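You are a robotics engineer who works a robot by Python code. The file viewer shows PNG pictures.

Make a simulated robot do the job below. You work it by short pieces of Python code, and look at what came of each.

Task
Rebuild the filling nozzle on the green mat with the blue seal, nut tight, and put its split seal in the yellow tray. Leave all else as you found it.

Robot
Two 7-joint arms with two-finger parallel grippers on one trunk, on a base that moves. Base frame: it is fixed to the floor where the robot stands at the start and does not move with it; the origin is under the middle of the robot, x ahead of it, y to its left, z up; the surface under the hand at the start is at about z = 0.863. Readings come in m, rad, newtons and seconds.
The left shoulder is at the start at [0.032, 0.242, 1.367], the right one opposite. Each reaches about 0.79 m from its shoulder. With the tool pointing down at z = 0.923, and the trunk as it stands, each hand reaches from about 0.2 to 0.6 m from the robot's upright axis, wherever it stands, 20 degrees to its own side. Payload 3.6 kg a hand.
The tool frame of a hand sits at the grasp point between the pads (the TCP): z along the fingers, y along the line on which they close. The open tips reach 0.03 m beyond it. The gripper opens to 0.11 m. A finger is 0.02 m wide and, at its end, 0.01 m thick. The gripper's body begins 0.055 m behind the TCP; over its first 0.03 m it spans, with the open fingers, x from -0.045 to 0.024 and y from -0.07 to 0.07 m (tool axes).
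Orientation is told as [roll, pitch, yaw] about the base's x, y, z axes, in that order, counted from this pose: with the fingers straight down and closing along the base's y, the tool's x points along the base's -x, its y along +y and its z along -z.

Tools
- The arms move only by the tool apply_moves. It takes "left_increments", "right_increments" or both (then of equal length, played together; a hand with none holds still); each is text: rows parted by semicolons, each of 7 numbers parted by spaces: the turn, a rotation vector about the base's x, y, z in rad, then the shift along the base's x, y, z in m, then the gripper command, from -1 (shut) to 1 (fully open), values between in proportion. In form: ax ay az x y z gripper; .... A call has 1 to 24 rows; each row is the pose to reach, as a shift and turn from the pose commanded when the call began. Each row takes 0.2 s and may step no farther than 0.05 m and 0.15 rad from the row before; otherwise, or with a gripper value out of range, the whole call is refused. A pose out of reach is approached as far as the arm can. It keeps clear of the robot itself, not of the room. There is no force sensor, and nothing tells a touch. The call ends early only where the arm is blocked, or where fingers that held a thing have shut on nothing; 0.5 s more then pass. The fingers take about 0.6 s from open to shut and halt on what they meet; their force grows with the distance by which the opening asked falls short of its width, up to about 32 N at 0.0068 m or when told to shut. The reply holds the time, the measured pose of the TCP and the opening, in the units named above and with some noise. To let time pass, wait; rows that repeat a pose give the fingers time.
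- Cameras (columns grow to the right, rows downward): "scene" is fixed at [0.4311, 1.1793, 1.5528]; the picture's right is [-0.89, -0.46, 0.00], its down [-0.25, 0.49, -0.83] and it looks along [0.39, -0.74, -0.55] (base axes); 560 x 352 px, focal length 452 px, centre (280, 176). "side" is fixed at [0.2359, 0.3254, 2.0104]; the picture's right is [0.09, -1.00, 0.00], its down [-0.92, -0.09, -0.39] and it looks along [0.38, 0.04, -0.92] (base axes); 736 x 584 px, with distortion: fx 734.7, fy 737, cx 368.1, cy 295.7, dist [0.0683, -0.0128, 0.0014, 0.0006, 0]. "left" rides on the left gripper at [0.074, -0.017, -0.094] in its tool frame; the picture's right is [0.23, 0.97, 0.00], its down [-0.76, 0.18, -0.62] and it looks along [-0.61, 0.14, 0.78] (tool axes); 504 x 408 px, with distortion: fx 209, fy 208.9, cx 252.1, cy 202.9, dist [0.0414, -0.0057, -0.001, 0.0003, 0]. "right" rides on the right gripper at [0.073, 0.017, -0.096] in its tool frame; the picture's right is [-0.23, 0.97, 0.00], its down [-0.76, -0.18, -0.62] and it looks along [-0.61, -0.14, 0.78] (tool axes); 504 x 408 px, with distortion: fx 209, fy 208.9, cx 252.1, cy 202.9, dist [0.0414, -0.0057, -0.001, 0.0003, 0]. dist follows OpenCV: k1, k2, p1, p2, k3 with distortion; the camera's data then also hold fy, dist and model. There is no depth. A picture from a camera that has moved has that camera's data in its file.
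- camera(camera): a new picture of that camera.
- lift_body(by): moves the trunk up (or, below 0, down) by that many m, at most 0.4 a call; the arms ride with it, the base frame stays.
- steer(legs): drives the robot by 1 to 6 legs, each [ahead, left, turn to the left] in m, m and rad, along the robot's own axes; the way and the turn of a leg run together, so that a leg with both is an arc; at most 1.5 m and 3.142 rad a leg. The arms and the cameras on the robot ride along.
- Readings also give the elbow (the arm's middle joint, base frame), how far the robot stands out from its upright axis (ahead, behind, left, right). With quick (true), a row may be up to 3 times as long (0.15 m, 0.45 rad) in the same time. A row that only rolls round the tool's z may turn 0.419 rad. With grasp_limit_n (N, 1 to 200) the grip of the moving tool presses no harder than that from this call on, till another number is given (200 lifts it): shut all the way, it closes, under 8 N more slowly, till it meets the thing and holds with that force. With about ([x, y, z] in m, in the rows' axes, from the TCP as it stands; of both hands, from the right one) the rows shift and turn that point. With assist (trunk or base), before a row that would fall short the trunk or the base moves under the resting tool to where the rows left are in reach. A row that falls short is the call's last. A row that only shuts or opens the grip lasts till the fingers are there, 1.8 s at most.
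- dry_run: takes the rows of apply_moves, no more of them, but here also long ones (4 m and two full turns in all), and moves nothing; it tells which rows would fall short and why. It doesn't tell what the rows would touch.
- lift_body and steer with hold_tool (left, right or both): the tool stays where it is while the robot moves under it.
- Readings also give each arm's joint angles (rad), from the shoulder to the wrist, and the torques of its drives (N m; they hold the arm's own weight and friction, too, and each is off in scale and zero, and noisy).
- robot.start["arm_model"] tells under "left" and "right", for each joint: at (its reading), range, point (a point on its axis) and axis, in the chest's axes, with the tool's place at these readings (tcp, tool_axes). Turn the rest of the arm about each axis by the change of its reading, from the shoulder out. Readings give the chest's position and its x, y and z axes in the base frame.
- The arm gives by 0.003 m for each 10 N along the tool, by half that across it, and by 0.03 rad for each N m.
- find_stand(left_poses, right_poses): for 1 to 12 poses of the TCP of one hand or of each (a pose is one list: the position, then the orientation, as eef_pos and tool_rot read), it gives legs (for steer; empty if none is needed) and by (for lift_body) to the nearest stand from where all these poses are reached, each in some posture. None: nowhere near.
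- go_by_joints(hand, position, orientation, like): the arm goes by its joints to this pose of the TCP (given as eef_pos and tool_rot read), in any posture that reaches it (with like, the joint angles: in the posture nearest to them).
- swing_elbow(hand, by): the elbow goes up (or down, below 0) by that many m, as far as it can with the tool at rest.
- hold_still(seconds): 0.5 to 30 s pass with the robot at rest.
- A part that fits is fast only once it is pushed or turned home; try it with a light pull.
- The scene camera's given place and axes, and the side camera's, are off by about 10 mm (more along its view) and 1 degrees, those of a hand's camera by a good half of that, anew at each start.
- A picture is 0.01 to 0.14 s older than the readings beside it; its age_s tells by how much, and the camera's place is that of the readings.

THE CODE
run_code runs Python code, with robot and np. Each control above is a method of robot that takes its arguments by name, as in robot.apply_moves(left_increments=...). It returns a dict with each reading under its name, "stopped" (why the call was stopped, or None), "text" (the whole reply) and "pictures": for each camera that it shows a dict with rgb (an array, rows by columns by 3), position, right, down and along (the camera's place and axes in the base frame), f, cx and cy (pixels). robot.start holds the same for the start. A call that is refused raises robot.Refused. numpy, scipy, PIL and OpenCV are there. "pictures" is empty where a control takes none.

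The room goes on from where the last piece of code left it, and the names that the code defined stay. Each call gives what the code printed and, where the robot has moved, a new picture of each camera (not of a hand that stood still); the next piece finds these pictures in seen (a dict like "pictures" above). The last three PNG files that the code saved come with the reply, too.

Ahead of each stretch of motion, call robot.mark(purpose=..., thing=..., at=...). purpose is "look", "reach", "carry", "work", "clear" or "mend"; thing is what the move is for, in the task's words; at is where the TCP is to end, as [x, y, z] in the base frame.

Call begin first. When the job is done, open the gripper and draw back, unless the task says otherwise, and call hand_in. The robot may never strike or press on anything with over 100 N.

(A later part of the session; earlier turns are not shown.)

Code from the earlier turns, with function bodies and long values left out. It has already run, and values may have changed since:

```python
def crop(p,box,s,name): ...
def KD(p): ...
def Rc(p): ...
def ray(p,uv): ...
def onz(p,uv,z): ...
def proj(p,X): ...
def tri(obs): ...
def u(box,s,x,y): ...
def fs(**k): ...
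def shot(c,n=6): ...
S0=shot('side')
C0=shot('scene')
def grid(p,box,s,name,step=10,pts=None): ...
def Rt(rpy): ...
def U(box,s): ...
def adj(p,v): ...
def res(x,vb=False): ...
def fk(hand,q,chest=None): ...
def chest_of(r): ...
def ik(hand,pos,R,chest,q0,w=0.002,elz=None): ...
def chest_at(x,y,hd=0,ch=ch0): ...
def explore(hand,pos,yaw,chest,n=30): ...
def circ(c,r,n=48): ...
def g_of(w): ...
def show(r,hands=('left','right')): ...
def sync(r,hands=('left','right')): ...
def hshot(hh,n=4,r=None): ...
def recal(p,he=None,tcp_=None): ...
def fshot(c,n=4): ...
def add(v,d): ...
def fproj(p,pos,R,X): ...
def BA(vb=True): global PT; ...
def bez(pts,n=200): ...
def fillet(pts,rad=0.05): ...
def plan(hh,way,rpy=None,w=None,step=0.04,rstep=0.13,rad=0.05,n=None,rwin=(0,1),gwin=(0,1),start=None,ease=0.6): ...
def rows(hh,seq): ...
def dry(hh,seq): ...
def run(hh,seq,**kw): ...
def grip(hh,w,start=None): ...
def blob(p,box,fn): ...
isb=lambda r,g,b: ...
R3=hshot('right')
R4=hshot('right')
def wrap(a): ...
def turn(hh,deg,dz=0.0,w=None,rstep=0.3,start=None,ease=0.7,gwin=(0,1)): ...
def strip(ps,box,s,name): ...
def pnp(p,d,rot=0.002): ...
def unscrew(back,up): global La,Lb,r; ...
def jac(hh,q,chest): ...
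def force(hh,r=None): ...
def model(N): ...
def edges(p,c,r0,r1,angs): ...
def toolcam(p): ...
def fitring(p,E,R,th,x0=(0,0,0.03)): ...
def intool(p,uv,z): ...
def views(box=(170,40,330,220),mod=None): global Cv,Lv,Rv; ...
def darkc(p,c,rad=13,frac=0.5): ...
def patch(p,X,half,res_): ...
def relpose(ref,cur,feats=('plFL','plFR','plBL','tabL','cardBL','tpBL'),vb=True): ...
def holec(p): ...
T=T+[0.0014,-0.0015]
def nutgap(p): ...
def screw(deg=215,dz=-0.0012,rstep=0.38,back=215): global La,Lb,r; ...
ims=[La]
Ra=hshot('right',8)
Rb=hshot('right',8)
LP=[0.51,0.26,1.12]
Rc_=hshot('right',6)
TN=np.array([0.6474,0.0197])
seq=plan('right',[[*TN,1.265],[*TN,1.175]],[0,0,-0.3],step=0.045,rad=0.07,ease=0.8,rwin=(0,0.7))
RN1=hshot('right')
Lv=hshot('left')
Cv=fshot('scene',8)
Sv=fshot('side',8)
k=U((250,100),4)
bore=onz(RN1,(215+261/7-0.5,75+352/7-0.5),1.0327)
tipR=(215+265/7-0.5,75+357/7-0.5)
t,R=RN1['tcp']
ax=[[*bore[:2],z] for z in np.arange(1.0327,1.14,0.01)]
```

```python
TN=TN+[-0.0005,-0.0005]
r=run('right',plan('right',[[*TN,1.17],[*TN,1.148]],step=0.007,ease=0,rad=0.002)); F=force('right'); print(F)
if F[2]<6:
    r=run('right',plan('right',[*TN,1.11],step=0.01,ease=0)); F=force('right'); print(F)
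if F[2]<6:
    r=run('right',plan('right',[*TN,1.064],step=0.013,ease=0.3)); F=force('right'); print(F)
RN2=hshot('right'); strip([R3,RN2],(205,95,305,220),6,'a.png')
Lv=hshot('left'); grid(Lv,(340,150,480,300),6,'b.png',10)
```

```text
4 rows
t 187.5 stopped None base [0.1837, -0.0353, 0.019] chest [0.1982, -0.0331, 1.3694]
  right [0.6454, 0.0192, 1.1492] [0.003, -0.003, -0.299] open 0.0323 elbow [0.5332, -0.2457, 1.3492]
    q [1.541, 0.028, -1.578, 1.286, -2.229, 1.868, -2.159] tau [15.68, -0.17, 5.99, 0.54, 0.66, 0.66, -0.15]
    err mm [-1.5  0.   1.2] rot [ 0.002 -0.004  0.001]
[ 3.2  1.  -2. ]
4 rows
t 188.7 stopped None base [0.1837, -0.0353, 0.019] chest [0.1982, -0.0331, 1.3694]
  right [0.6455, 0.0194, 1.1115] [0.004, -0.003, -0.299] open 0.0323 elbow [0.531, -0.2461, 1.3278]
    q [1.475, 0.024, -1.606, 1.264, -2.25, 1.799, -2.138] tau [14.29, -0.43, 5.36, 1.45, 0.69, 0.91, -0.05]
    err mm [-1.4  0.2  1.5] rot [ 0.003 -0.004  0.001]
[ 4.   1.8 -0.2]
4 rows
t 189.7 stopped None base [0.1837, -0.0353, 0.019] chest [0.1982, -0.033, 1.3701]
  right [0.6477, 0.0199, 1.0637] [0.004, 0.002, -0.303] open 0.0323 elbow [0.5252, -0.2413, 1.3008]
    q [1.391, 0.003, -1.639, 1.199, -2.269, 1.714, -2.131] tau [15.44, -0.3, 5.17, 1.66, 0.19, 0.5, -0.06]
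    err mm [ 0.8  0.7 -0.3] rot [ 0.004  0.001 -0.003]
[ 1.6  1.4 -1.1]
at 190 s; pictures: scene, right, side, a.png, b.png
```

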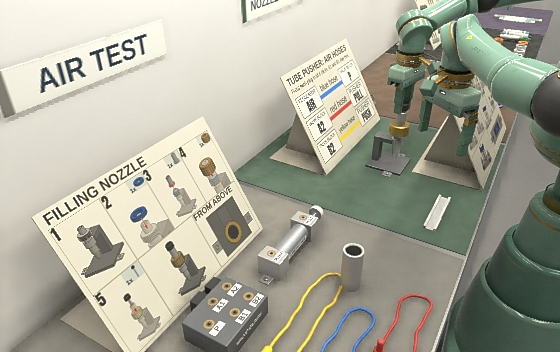

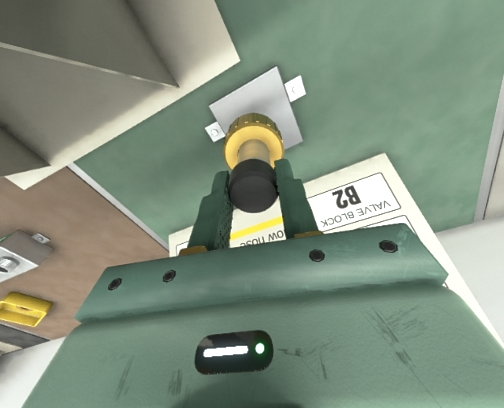

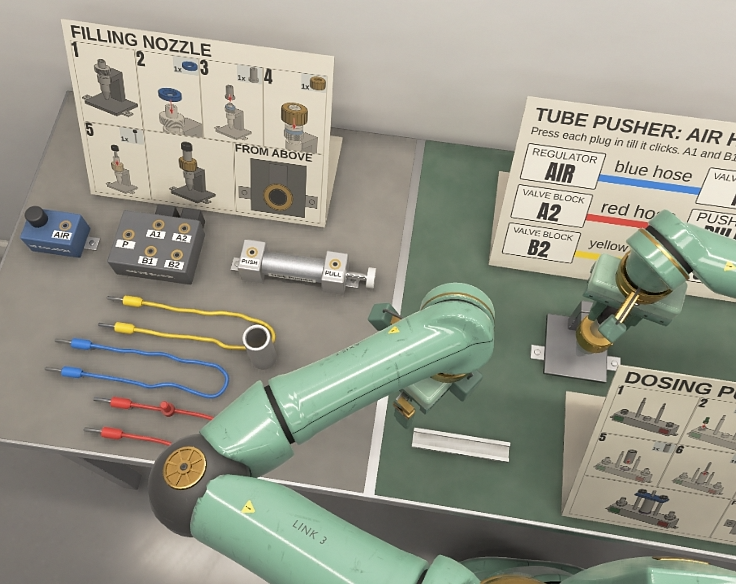

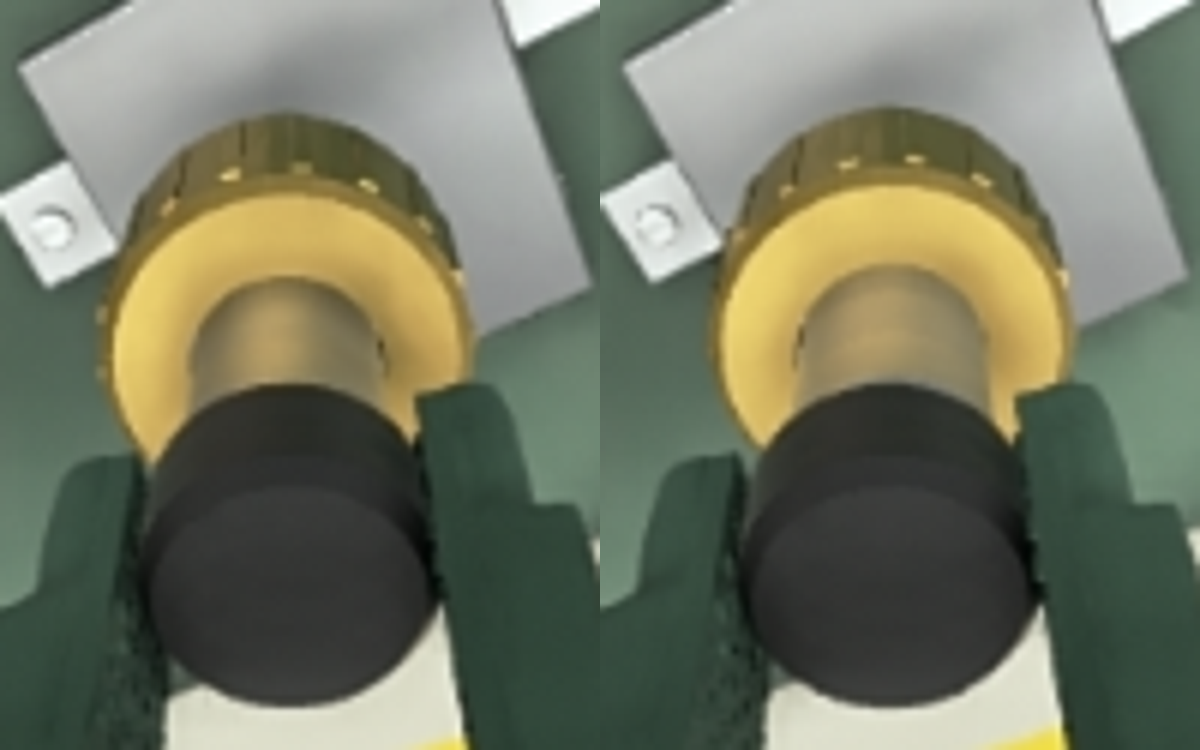

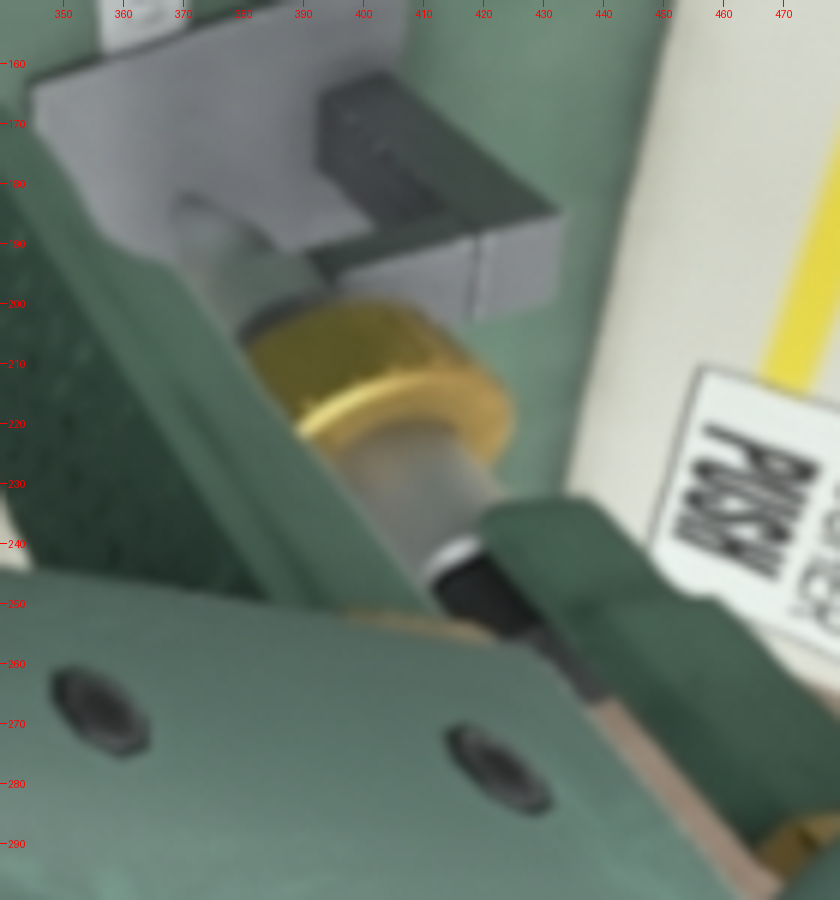

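```python
robot.mark(purpose='work',thing='nozzle needle',at=[*TN,1.059])
TN=TN+[0.0006,0.0003]
r=run('right',plan('right',[*TN,1.052],step=0.004,ease=0)); print(force('right'))
RN3=hshot('right'); strip([R3,RN3],(205,95,305,220),6,'a.png')
Lv=hshot('left'); grid(Lv,(340,150,480,300),6,'b.png',10)
print(relpose(recal(R3),RN3,vb=False)[0],R3['tcp'][0])
```

```text
4 rows
t 190.7 stopped None base [0.1837, -0.0353, 0.018] chest [0.1975, -0.0319, 1.3704]
  right [0.6469, 0.0185, 1.0594] [0.003, -0.001, -0.3] open 0.0323 elbow [0.5254, -0.2396, 1.299]
    q [1.381, -0.003, -1.646, 1.18, -2.269, 1.702, -2.135] tau [8.7, -0.8, 1.64, 0.39, 0.45, 0.16, -0.15]
    err mm [-0.6 -1.   7.4] rot [ 0.003 -0.002  0.   ]
[ 1.5 -1.3 14.5]
[0.6476 0.0183 1.059 ] [0.6486 0.019  1.0593]
at 191 s; pictures: scene, right, side, a.png, b.png
```

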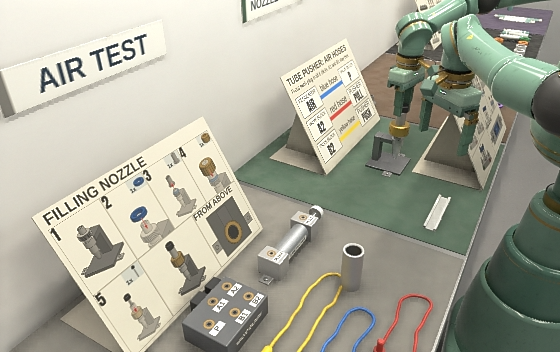

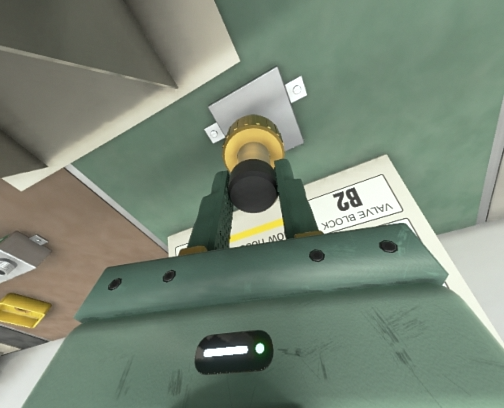

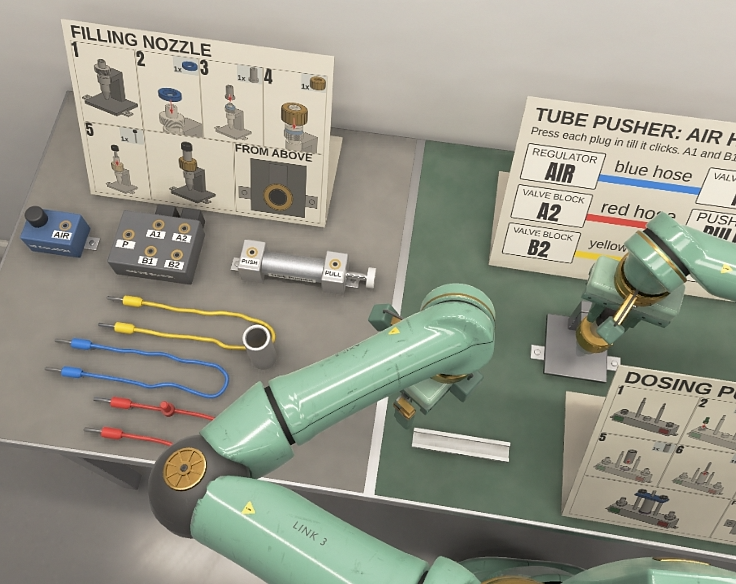

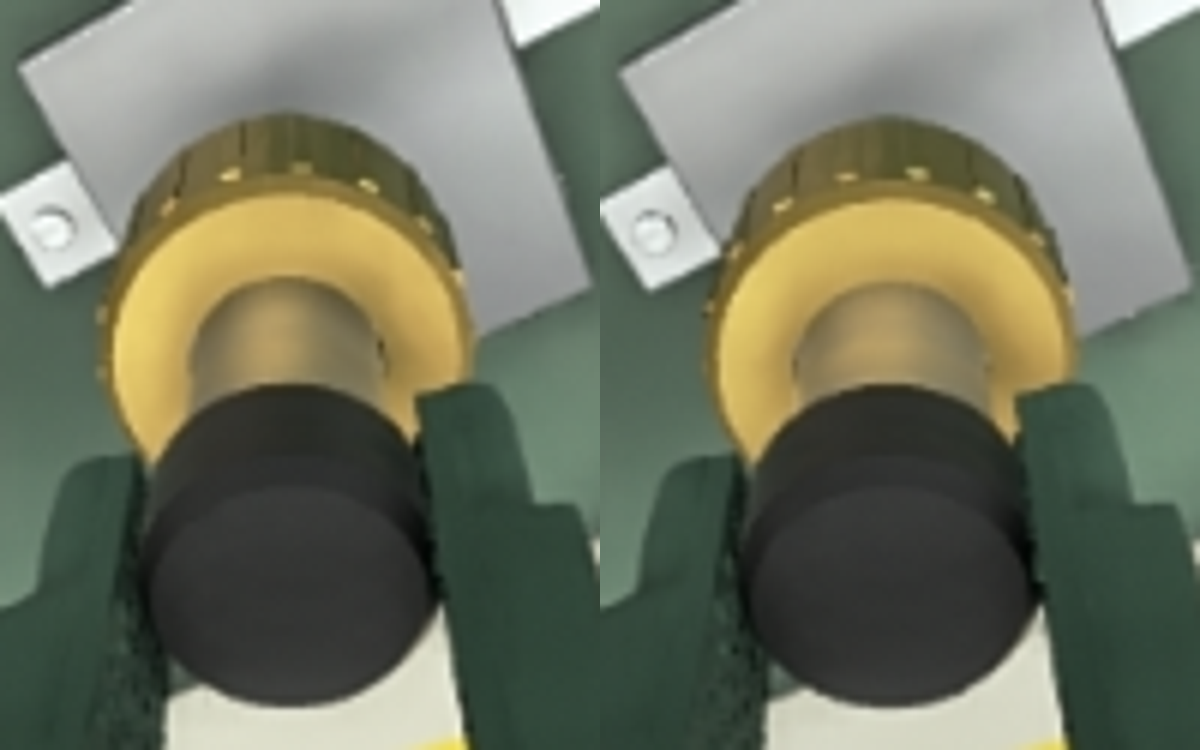

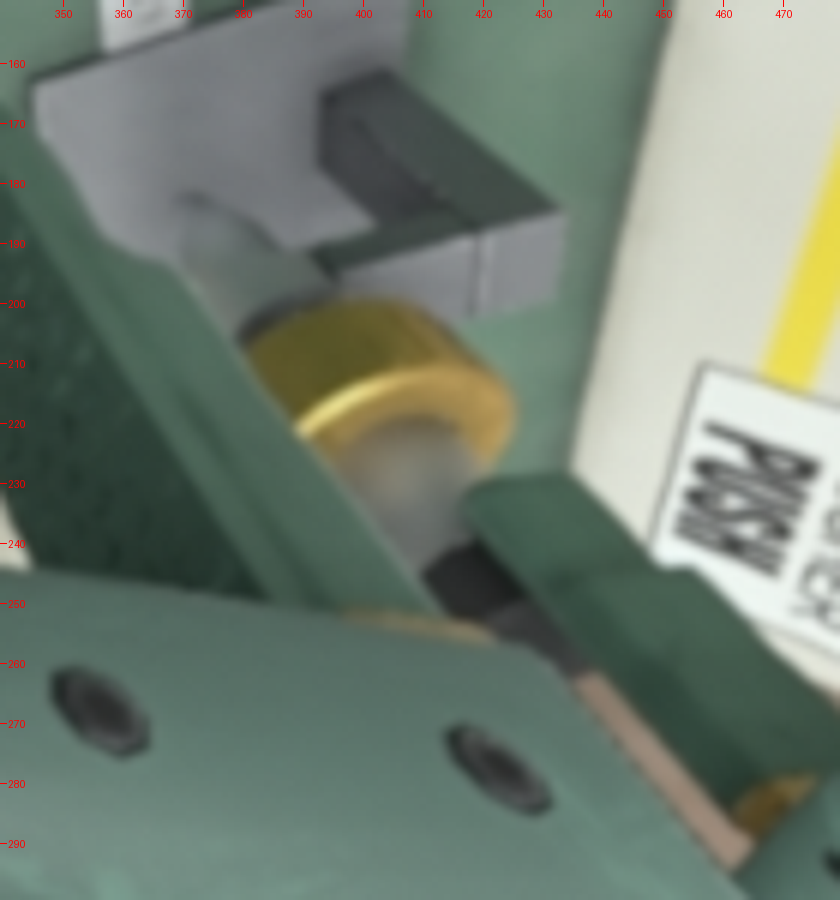

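```python
Lp=Lv
r=run('right',plan('right',[*TN,1.0625],step=0.004,ease=0)); print(force('right'))
RN4=hshot('right'); Lv=hshot('left'); strip([Lp,Lv],(380,195,460,275),8,'b.png'); strip([RN3,RN4],(205,95,305,220),5,'a.png')
print(relpose(recal(R3),RN4,vb=False)[0])
```

```text
3 rows
t 191.6 stopped None base [0.1837, -0.0352, 0.019] chest [0.1985, -0.0324, 1.3704]
  right [0.6476, 0.0197, 1.0637] [0.003, 0.001, -0.299] open 0.0323 elbow [0.5265, -0.2386, 1.2994]
    q [1.377, 0.002, -1.625, 1.196, -2.292, 1.726, -2.142] tau [14.58, -0.55, 5.68, 1.08, 0.25, 0.34, -0.09]
    err mm [0.1 0.2 1.2] rot [0.003 0.    0.001]
[1.3 0.4 0.2]
[0.6479 0.0182 1.0632]
at 192 s; pictures: scene, right, side, b.png, a.png
```

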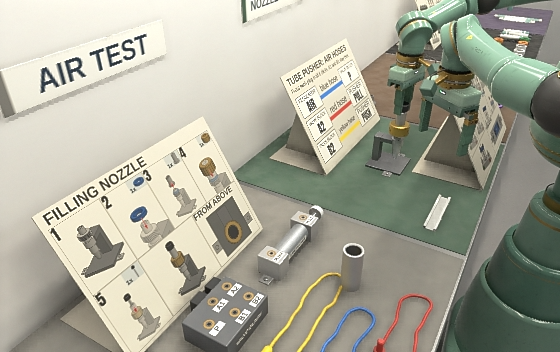

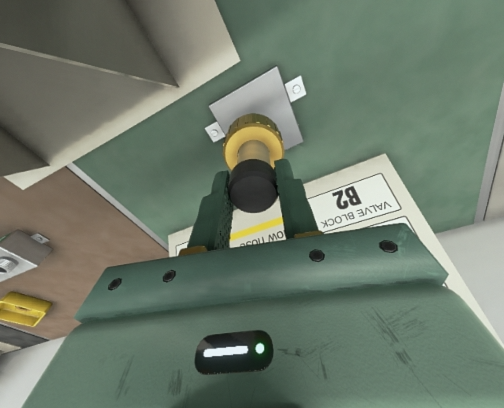

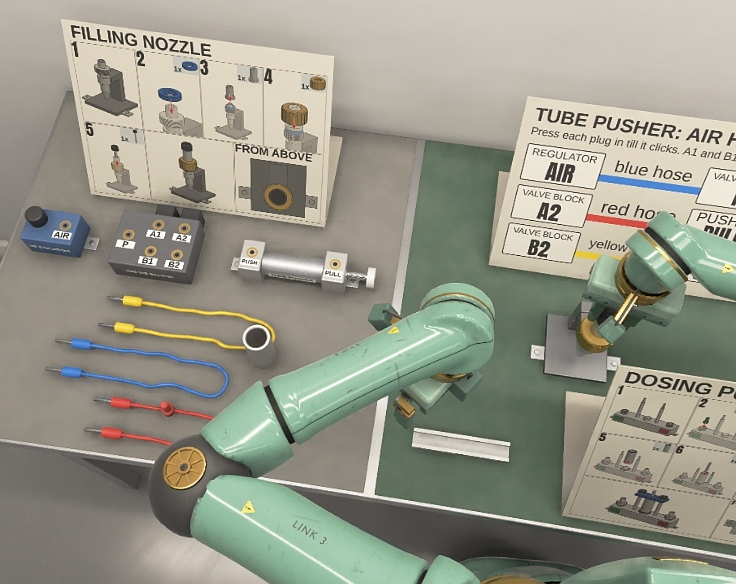

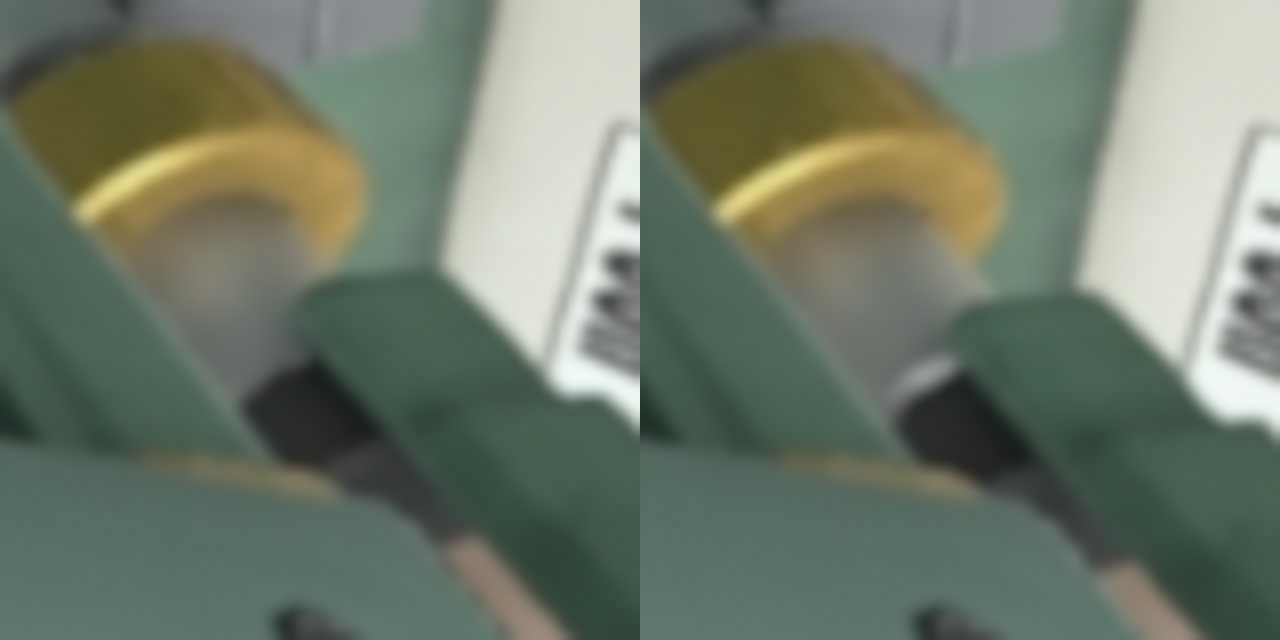

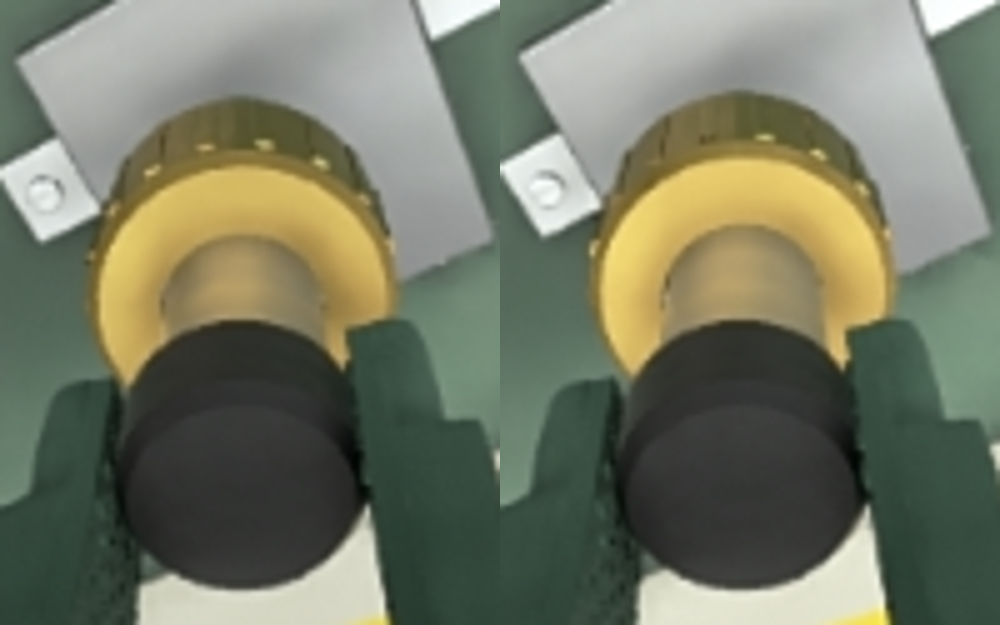

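```python
robot.mark(purpose='work',thing='nozzle needle',at=[*TN,1.059])
TU=TN+[0.0006,0.0002]
r=run('right',plan('right',[*TU,1.168],step=0.025)); print(force('right'))
RN5=hshot('right'); strip([RN1,RN5],(215,75,295,220),6,'c.png')
r=run('right',plan('right',[*TU,1.148],step=0.007,ease=0)); F=force('right'); print(F); assert F[2]<6
seq=plan('right',[*TN,1.066],step=0.014,ease=0); seq+=plan('right',[*TN,1.047],step=0.005,ease=0,start=seq[-1])
r=run('right',seq); print(force('right'))
RN6=hshot('right',6); Lq=hshot('left',6); print(relpose(recal(R3),RN6,vb=False)[0])
strip([Lp,Lq],(380,195,460,275),8,'b.png'); strip([R3,RN6],(205,95,305,220),5,'a.png')
```

```text
6 rows
t 193.3 stopped None base [0.1837, -0.0353, 0.018] chest [0.1985, -0.0318, 1.3678]
  right [0.6497, 0.0209, 1.1689] [0.002, 0.005, -0.299] open 0.0323 elbow [0.5353, -0.2432, 1.3591]
    q [1.585, 0.019, -1.569, 1.264, -2.199, 1.902, -2.189] tau [15.61, 0.06, 5.66, 0.17, -0.03, -0.03, -0.04]
    err mm [1.6 1.2 0.9] rot [0.003 0.004 0.001]
[-0.4 -0.9  0.4]
3 rows
t 194.2 stopped None base [0.1837, -0.0353, 0.018] chest [0.1984, -0.0318, 1.3678]
  right [0.6478, 0.02, 1.1502] [0.001, 0.005, -0.299] open 0.0323 elbow [0.53, -0.2478, 1.3513]
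    q [1.55, 0.024, -1.583, 1.271, -2.211, 1.869, -2.169] tau [16.07, 0.14, 6.34, 1.4, -0.05, -0.04, 0.0]
    err mm [-0.3  0.3  2.2] rot [0.002 0.004 0.001]
[-0.2 -0.9 -1.1]
10 rows
t 196.5 stopped None base [0.1837, -0.0353, 0.018] chest [0.1952, -0.0325, 1.3694]
  right [0.6473, 0.0186, 1.0592] [0.004, -0.001, -0.299] open 0.0323 elbow [0.5243, -0.2373, 1.2965]
    q [1.37, -0.005, -1.627, 1.173, -2.29, 1.716, -2.149] tau [4.36, -0.46, -0.17, 1.36, 0.4, 0.0, 0.01]
    err mm [-0.2 -0.9 12.2] rot [ 0.004 -0.002  0.001]
[ 1.3 -2.7 23.7]
[0.6476 0.0186 1.0588]
at 197 s; pictures: scene, right, side, c.png, b.png, a.png
```

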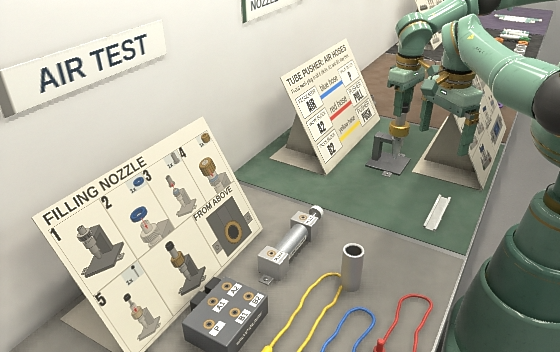

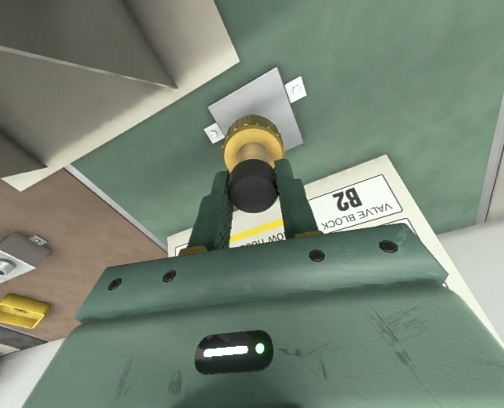

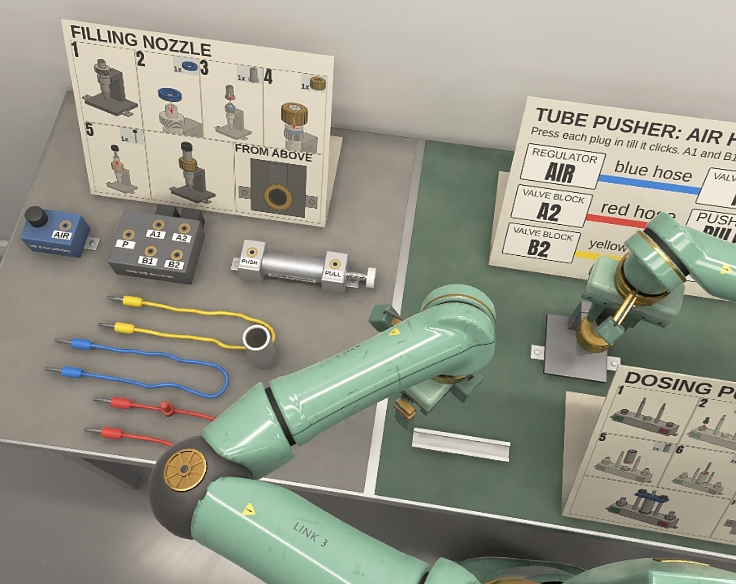

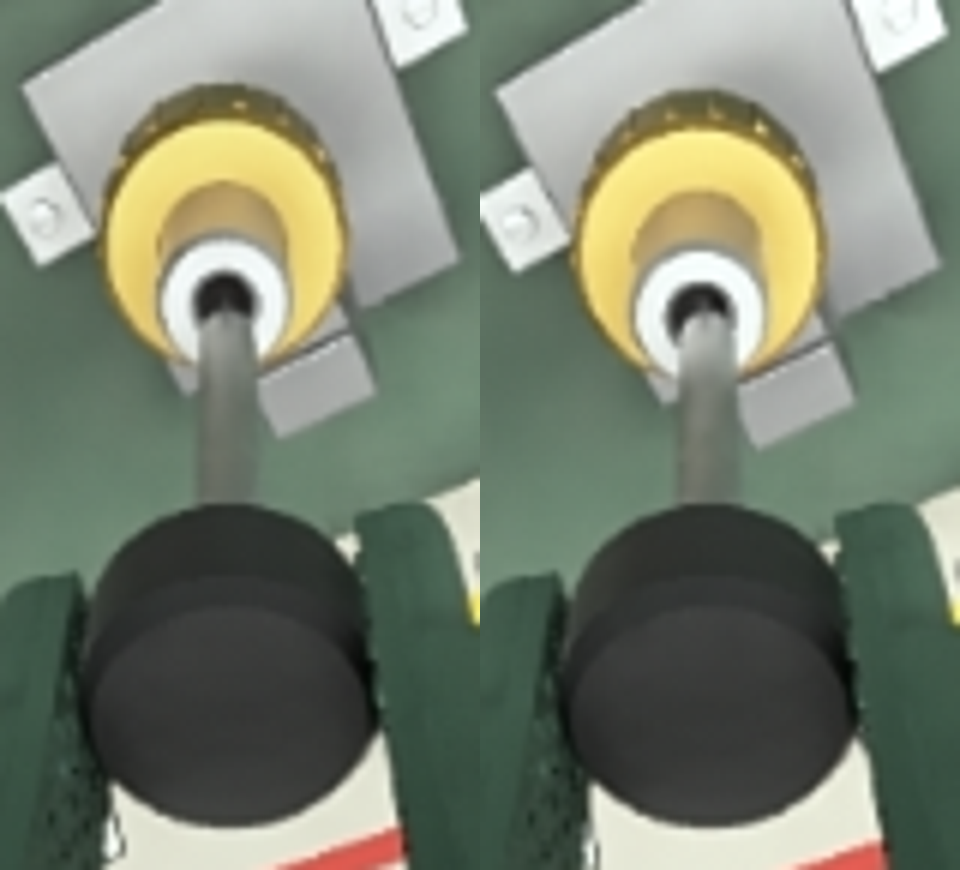

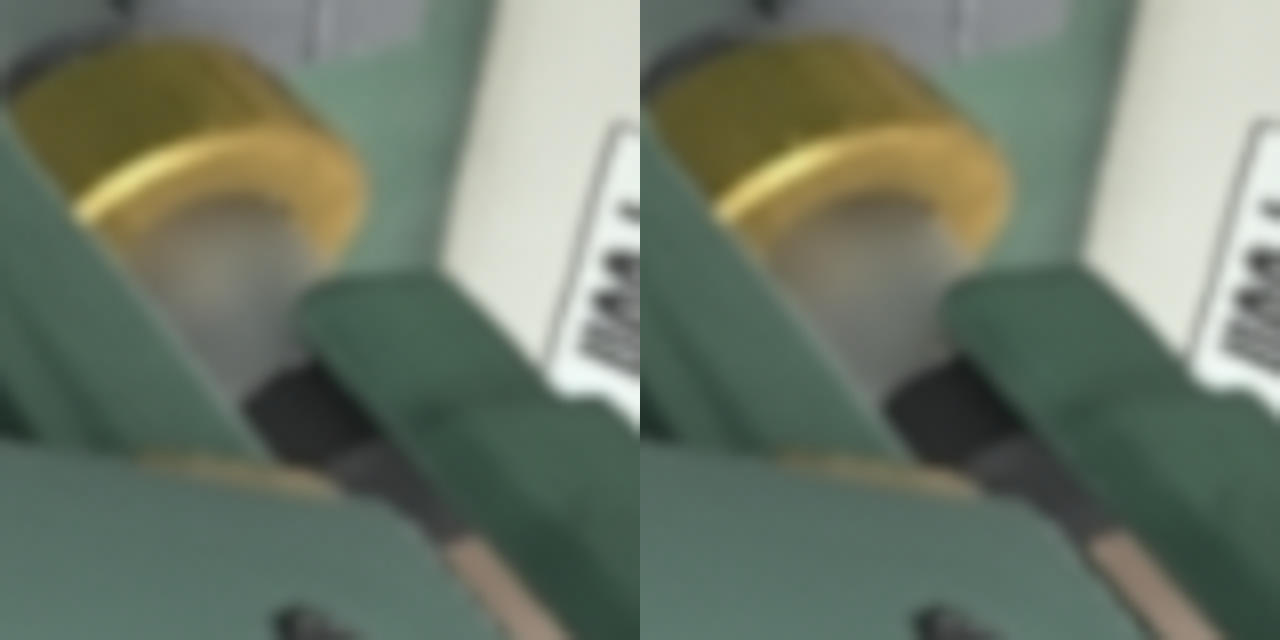

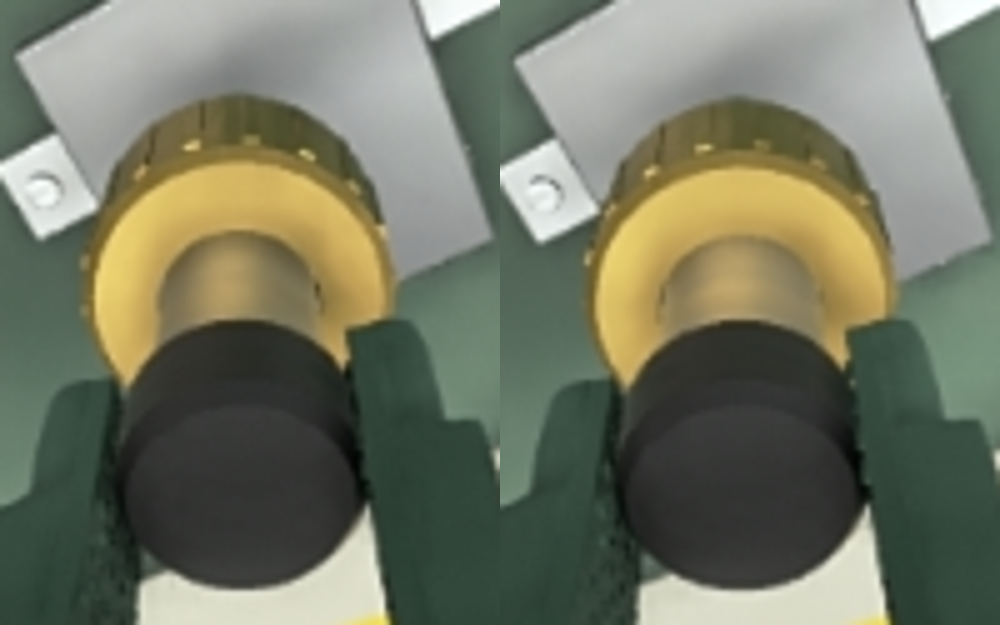

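```python
RP=[0.62,-0.20,1.20]
robot.mark(purpose='clear',thing='nozzle needle',at=RP)
seq=plan('right',[*TN,1.0565],step=0.005,ease=0); seq+=grip('right',0.065,seq[-1])
seq+=plan('right',[[*TN,1.15],RP],[0,0,-0.1],start=seq[-1],w=0.11,gwin=(0.3,0.9),rwin=(0.3,1),step=0.04,rad=0.045)
r=run('right',seq); show(r)
RF=hshot('right',6); SF=fshot('side',6); CF=fshot('scene',6)
strip([S0,SF],(525,290,640,390),6,'a.png'); strip([C0,CF],(355,50,435,185),7,'b.png'); grid(RF,(0,0,504,280),3,'c.png',50)
```

```text
14 rows
t 200.3 stopped None base [0.1837, -0.0353, 0.019] chest [0.197, -0.0327, 1.3691]
  right [0.6208, -0.2022, 1.2018] [-0.003, -0.002, -0.101] open 0.1084 elbow [0.4787, -0.4521, 1.3897]
    q [1.686, 0.719, -1.602, 1.859, -2.128, 1.92, -2.503] tau [13.69, -0.24, 5.4, 0.07, -0.01, 0.3, -0.07]
    err mm [ 0.8 -2.2  1.8] rot [-0.003 -0.002 -0.001]
t 200.3 stopped None base [0.1837, -0.0353, 0.019] chest [0.197, -0.0327, 1.3691]
  left [0.5081, 0.2594, 1.1195] [0.002, 0.002, -2.251] open 0.1101 elbow [0.3338, 0.4925, 1.3051]
    q [1.047, 1.194, -1.159, 2.281, 1.993, -1.97, -0.581] tau [7.54, 1.98, 8.17, 1.84, -0.08, 0.03, 0.02]
    err mm [-1.9 -0.6 -0.5] rot [ 0.    -0.003  0.   ]
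  right [0.6208, -0.2022, 1.2018] [-0.003, -0.002, -0.101] open 0.1084 elbow [0.4787, -0.4521, 1.3897]
    q [1.686, 0.719, -1.602, 1.859, -2.128, 1.92, -2.503] tau [13.69, -0.24, 5.4, 0.07, -0.01, 0.3, -0.07]
    err mm [ 0.8 -2.2  1.8] rot [-0.003 -0.002 -0.001]
at 200 s; pictures: scene, right, side, a.png, b.png, c.png
```

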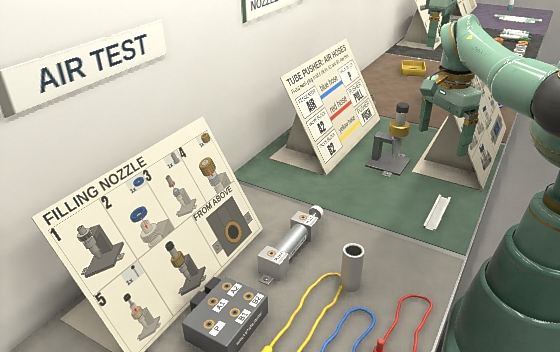

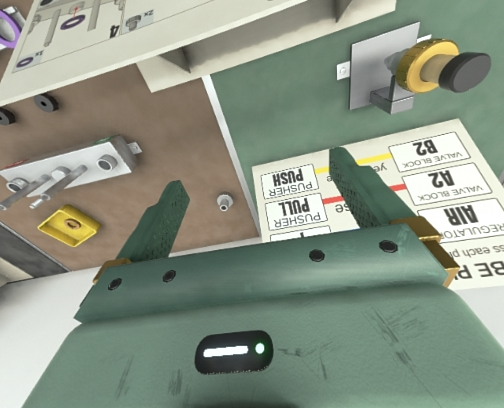

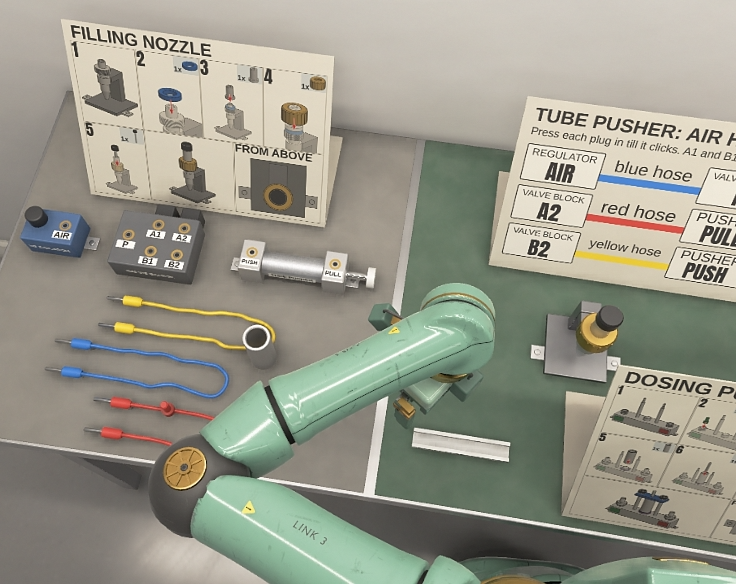

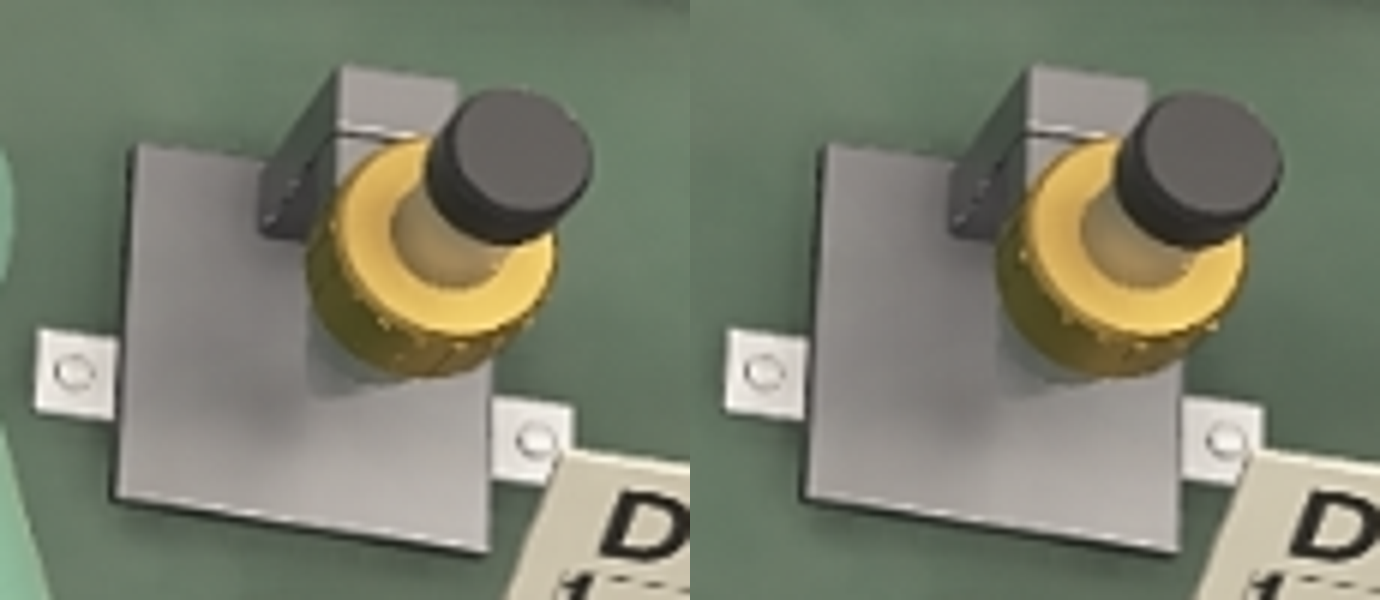

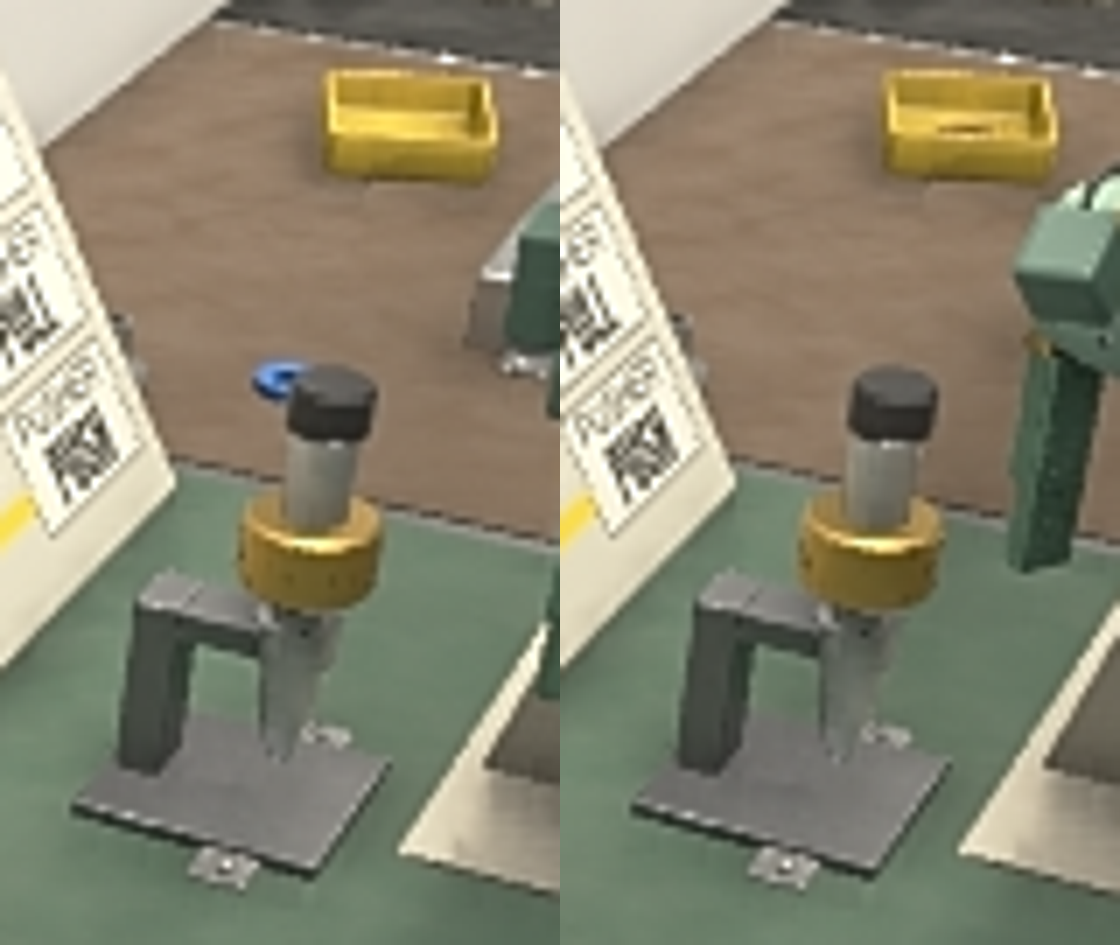

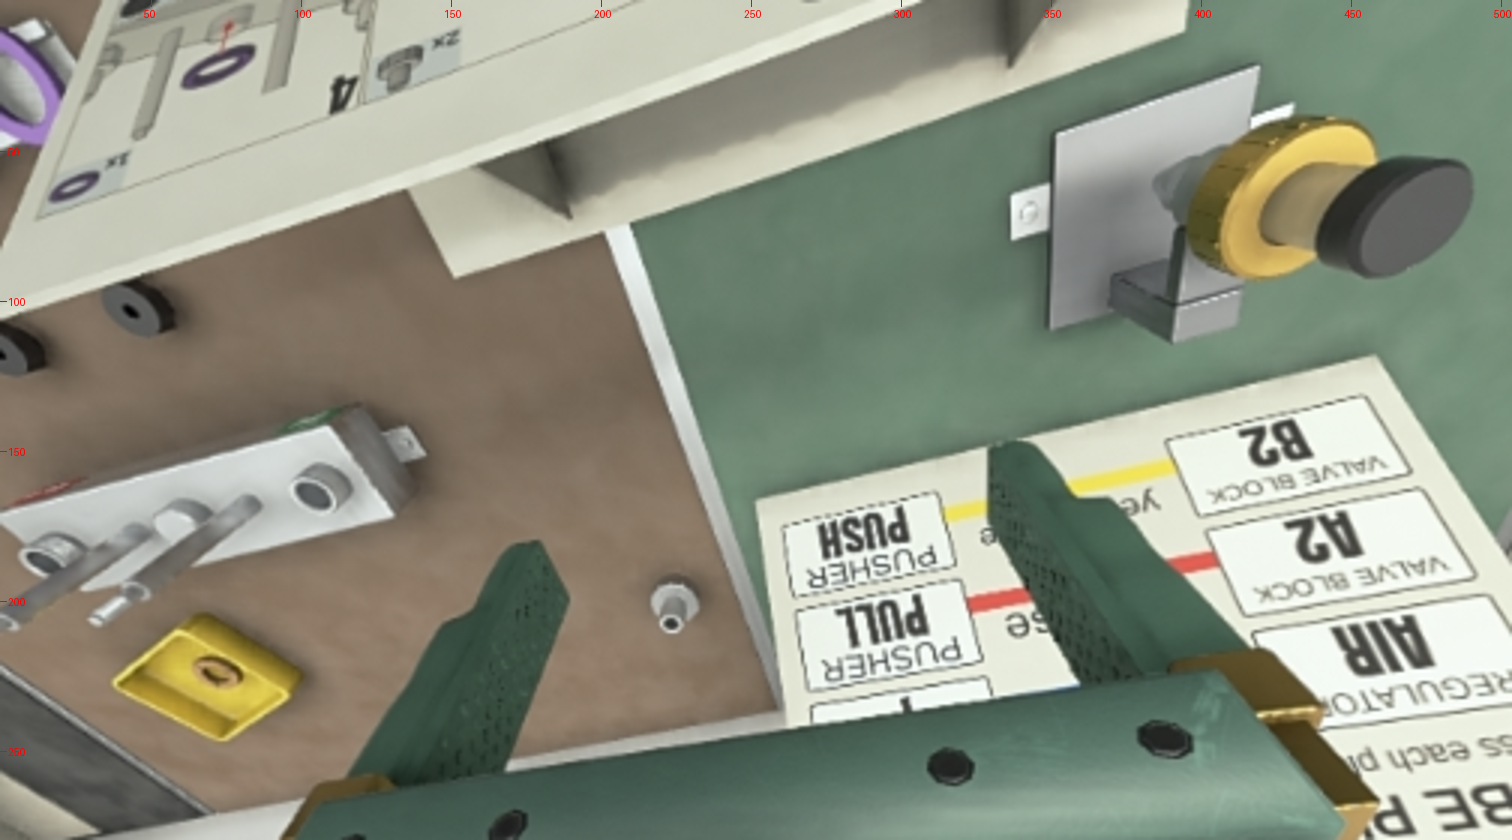

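Request:
hand_in()

```text
Handed in.
```

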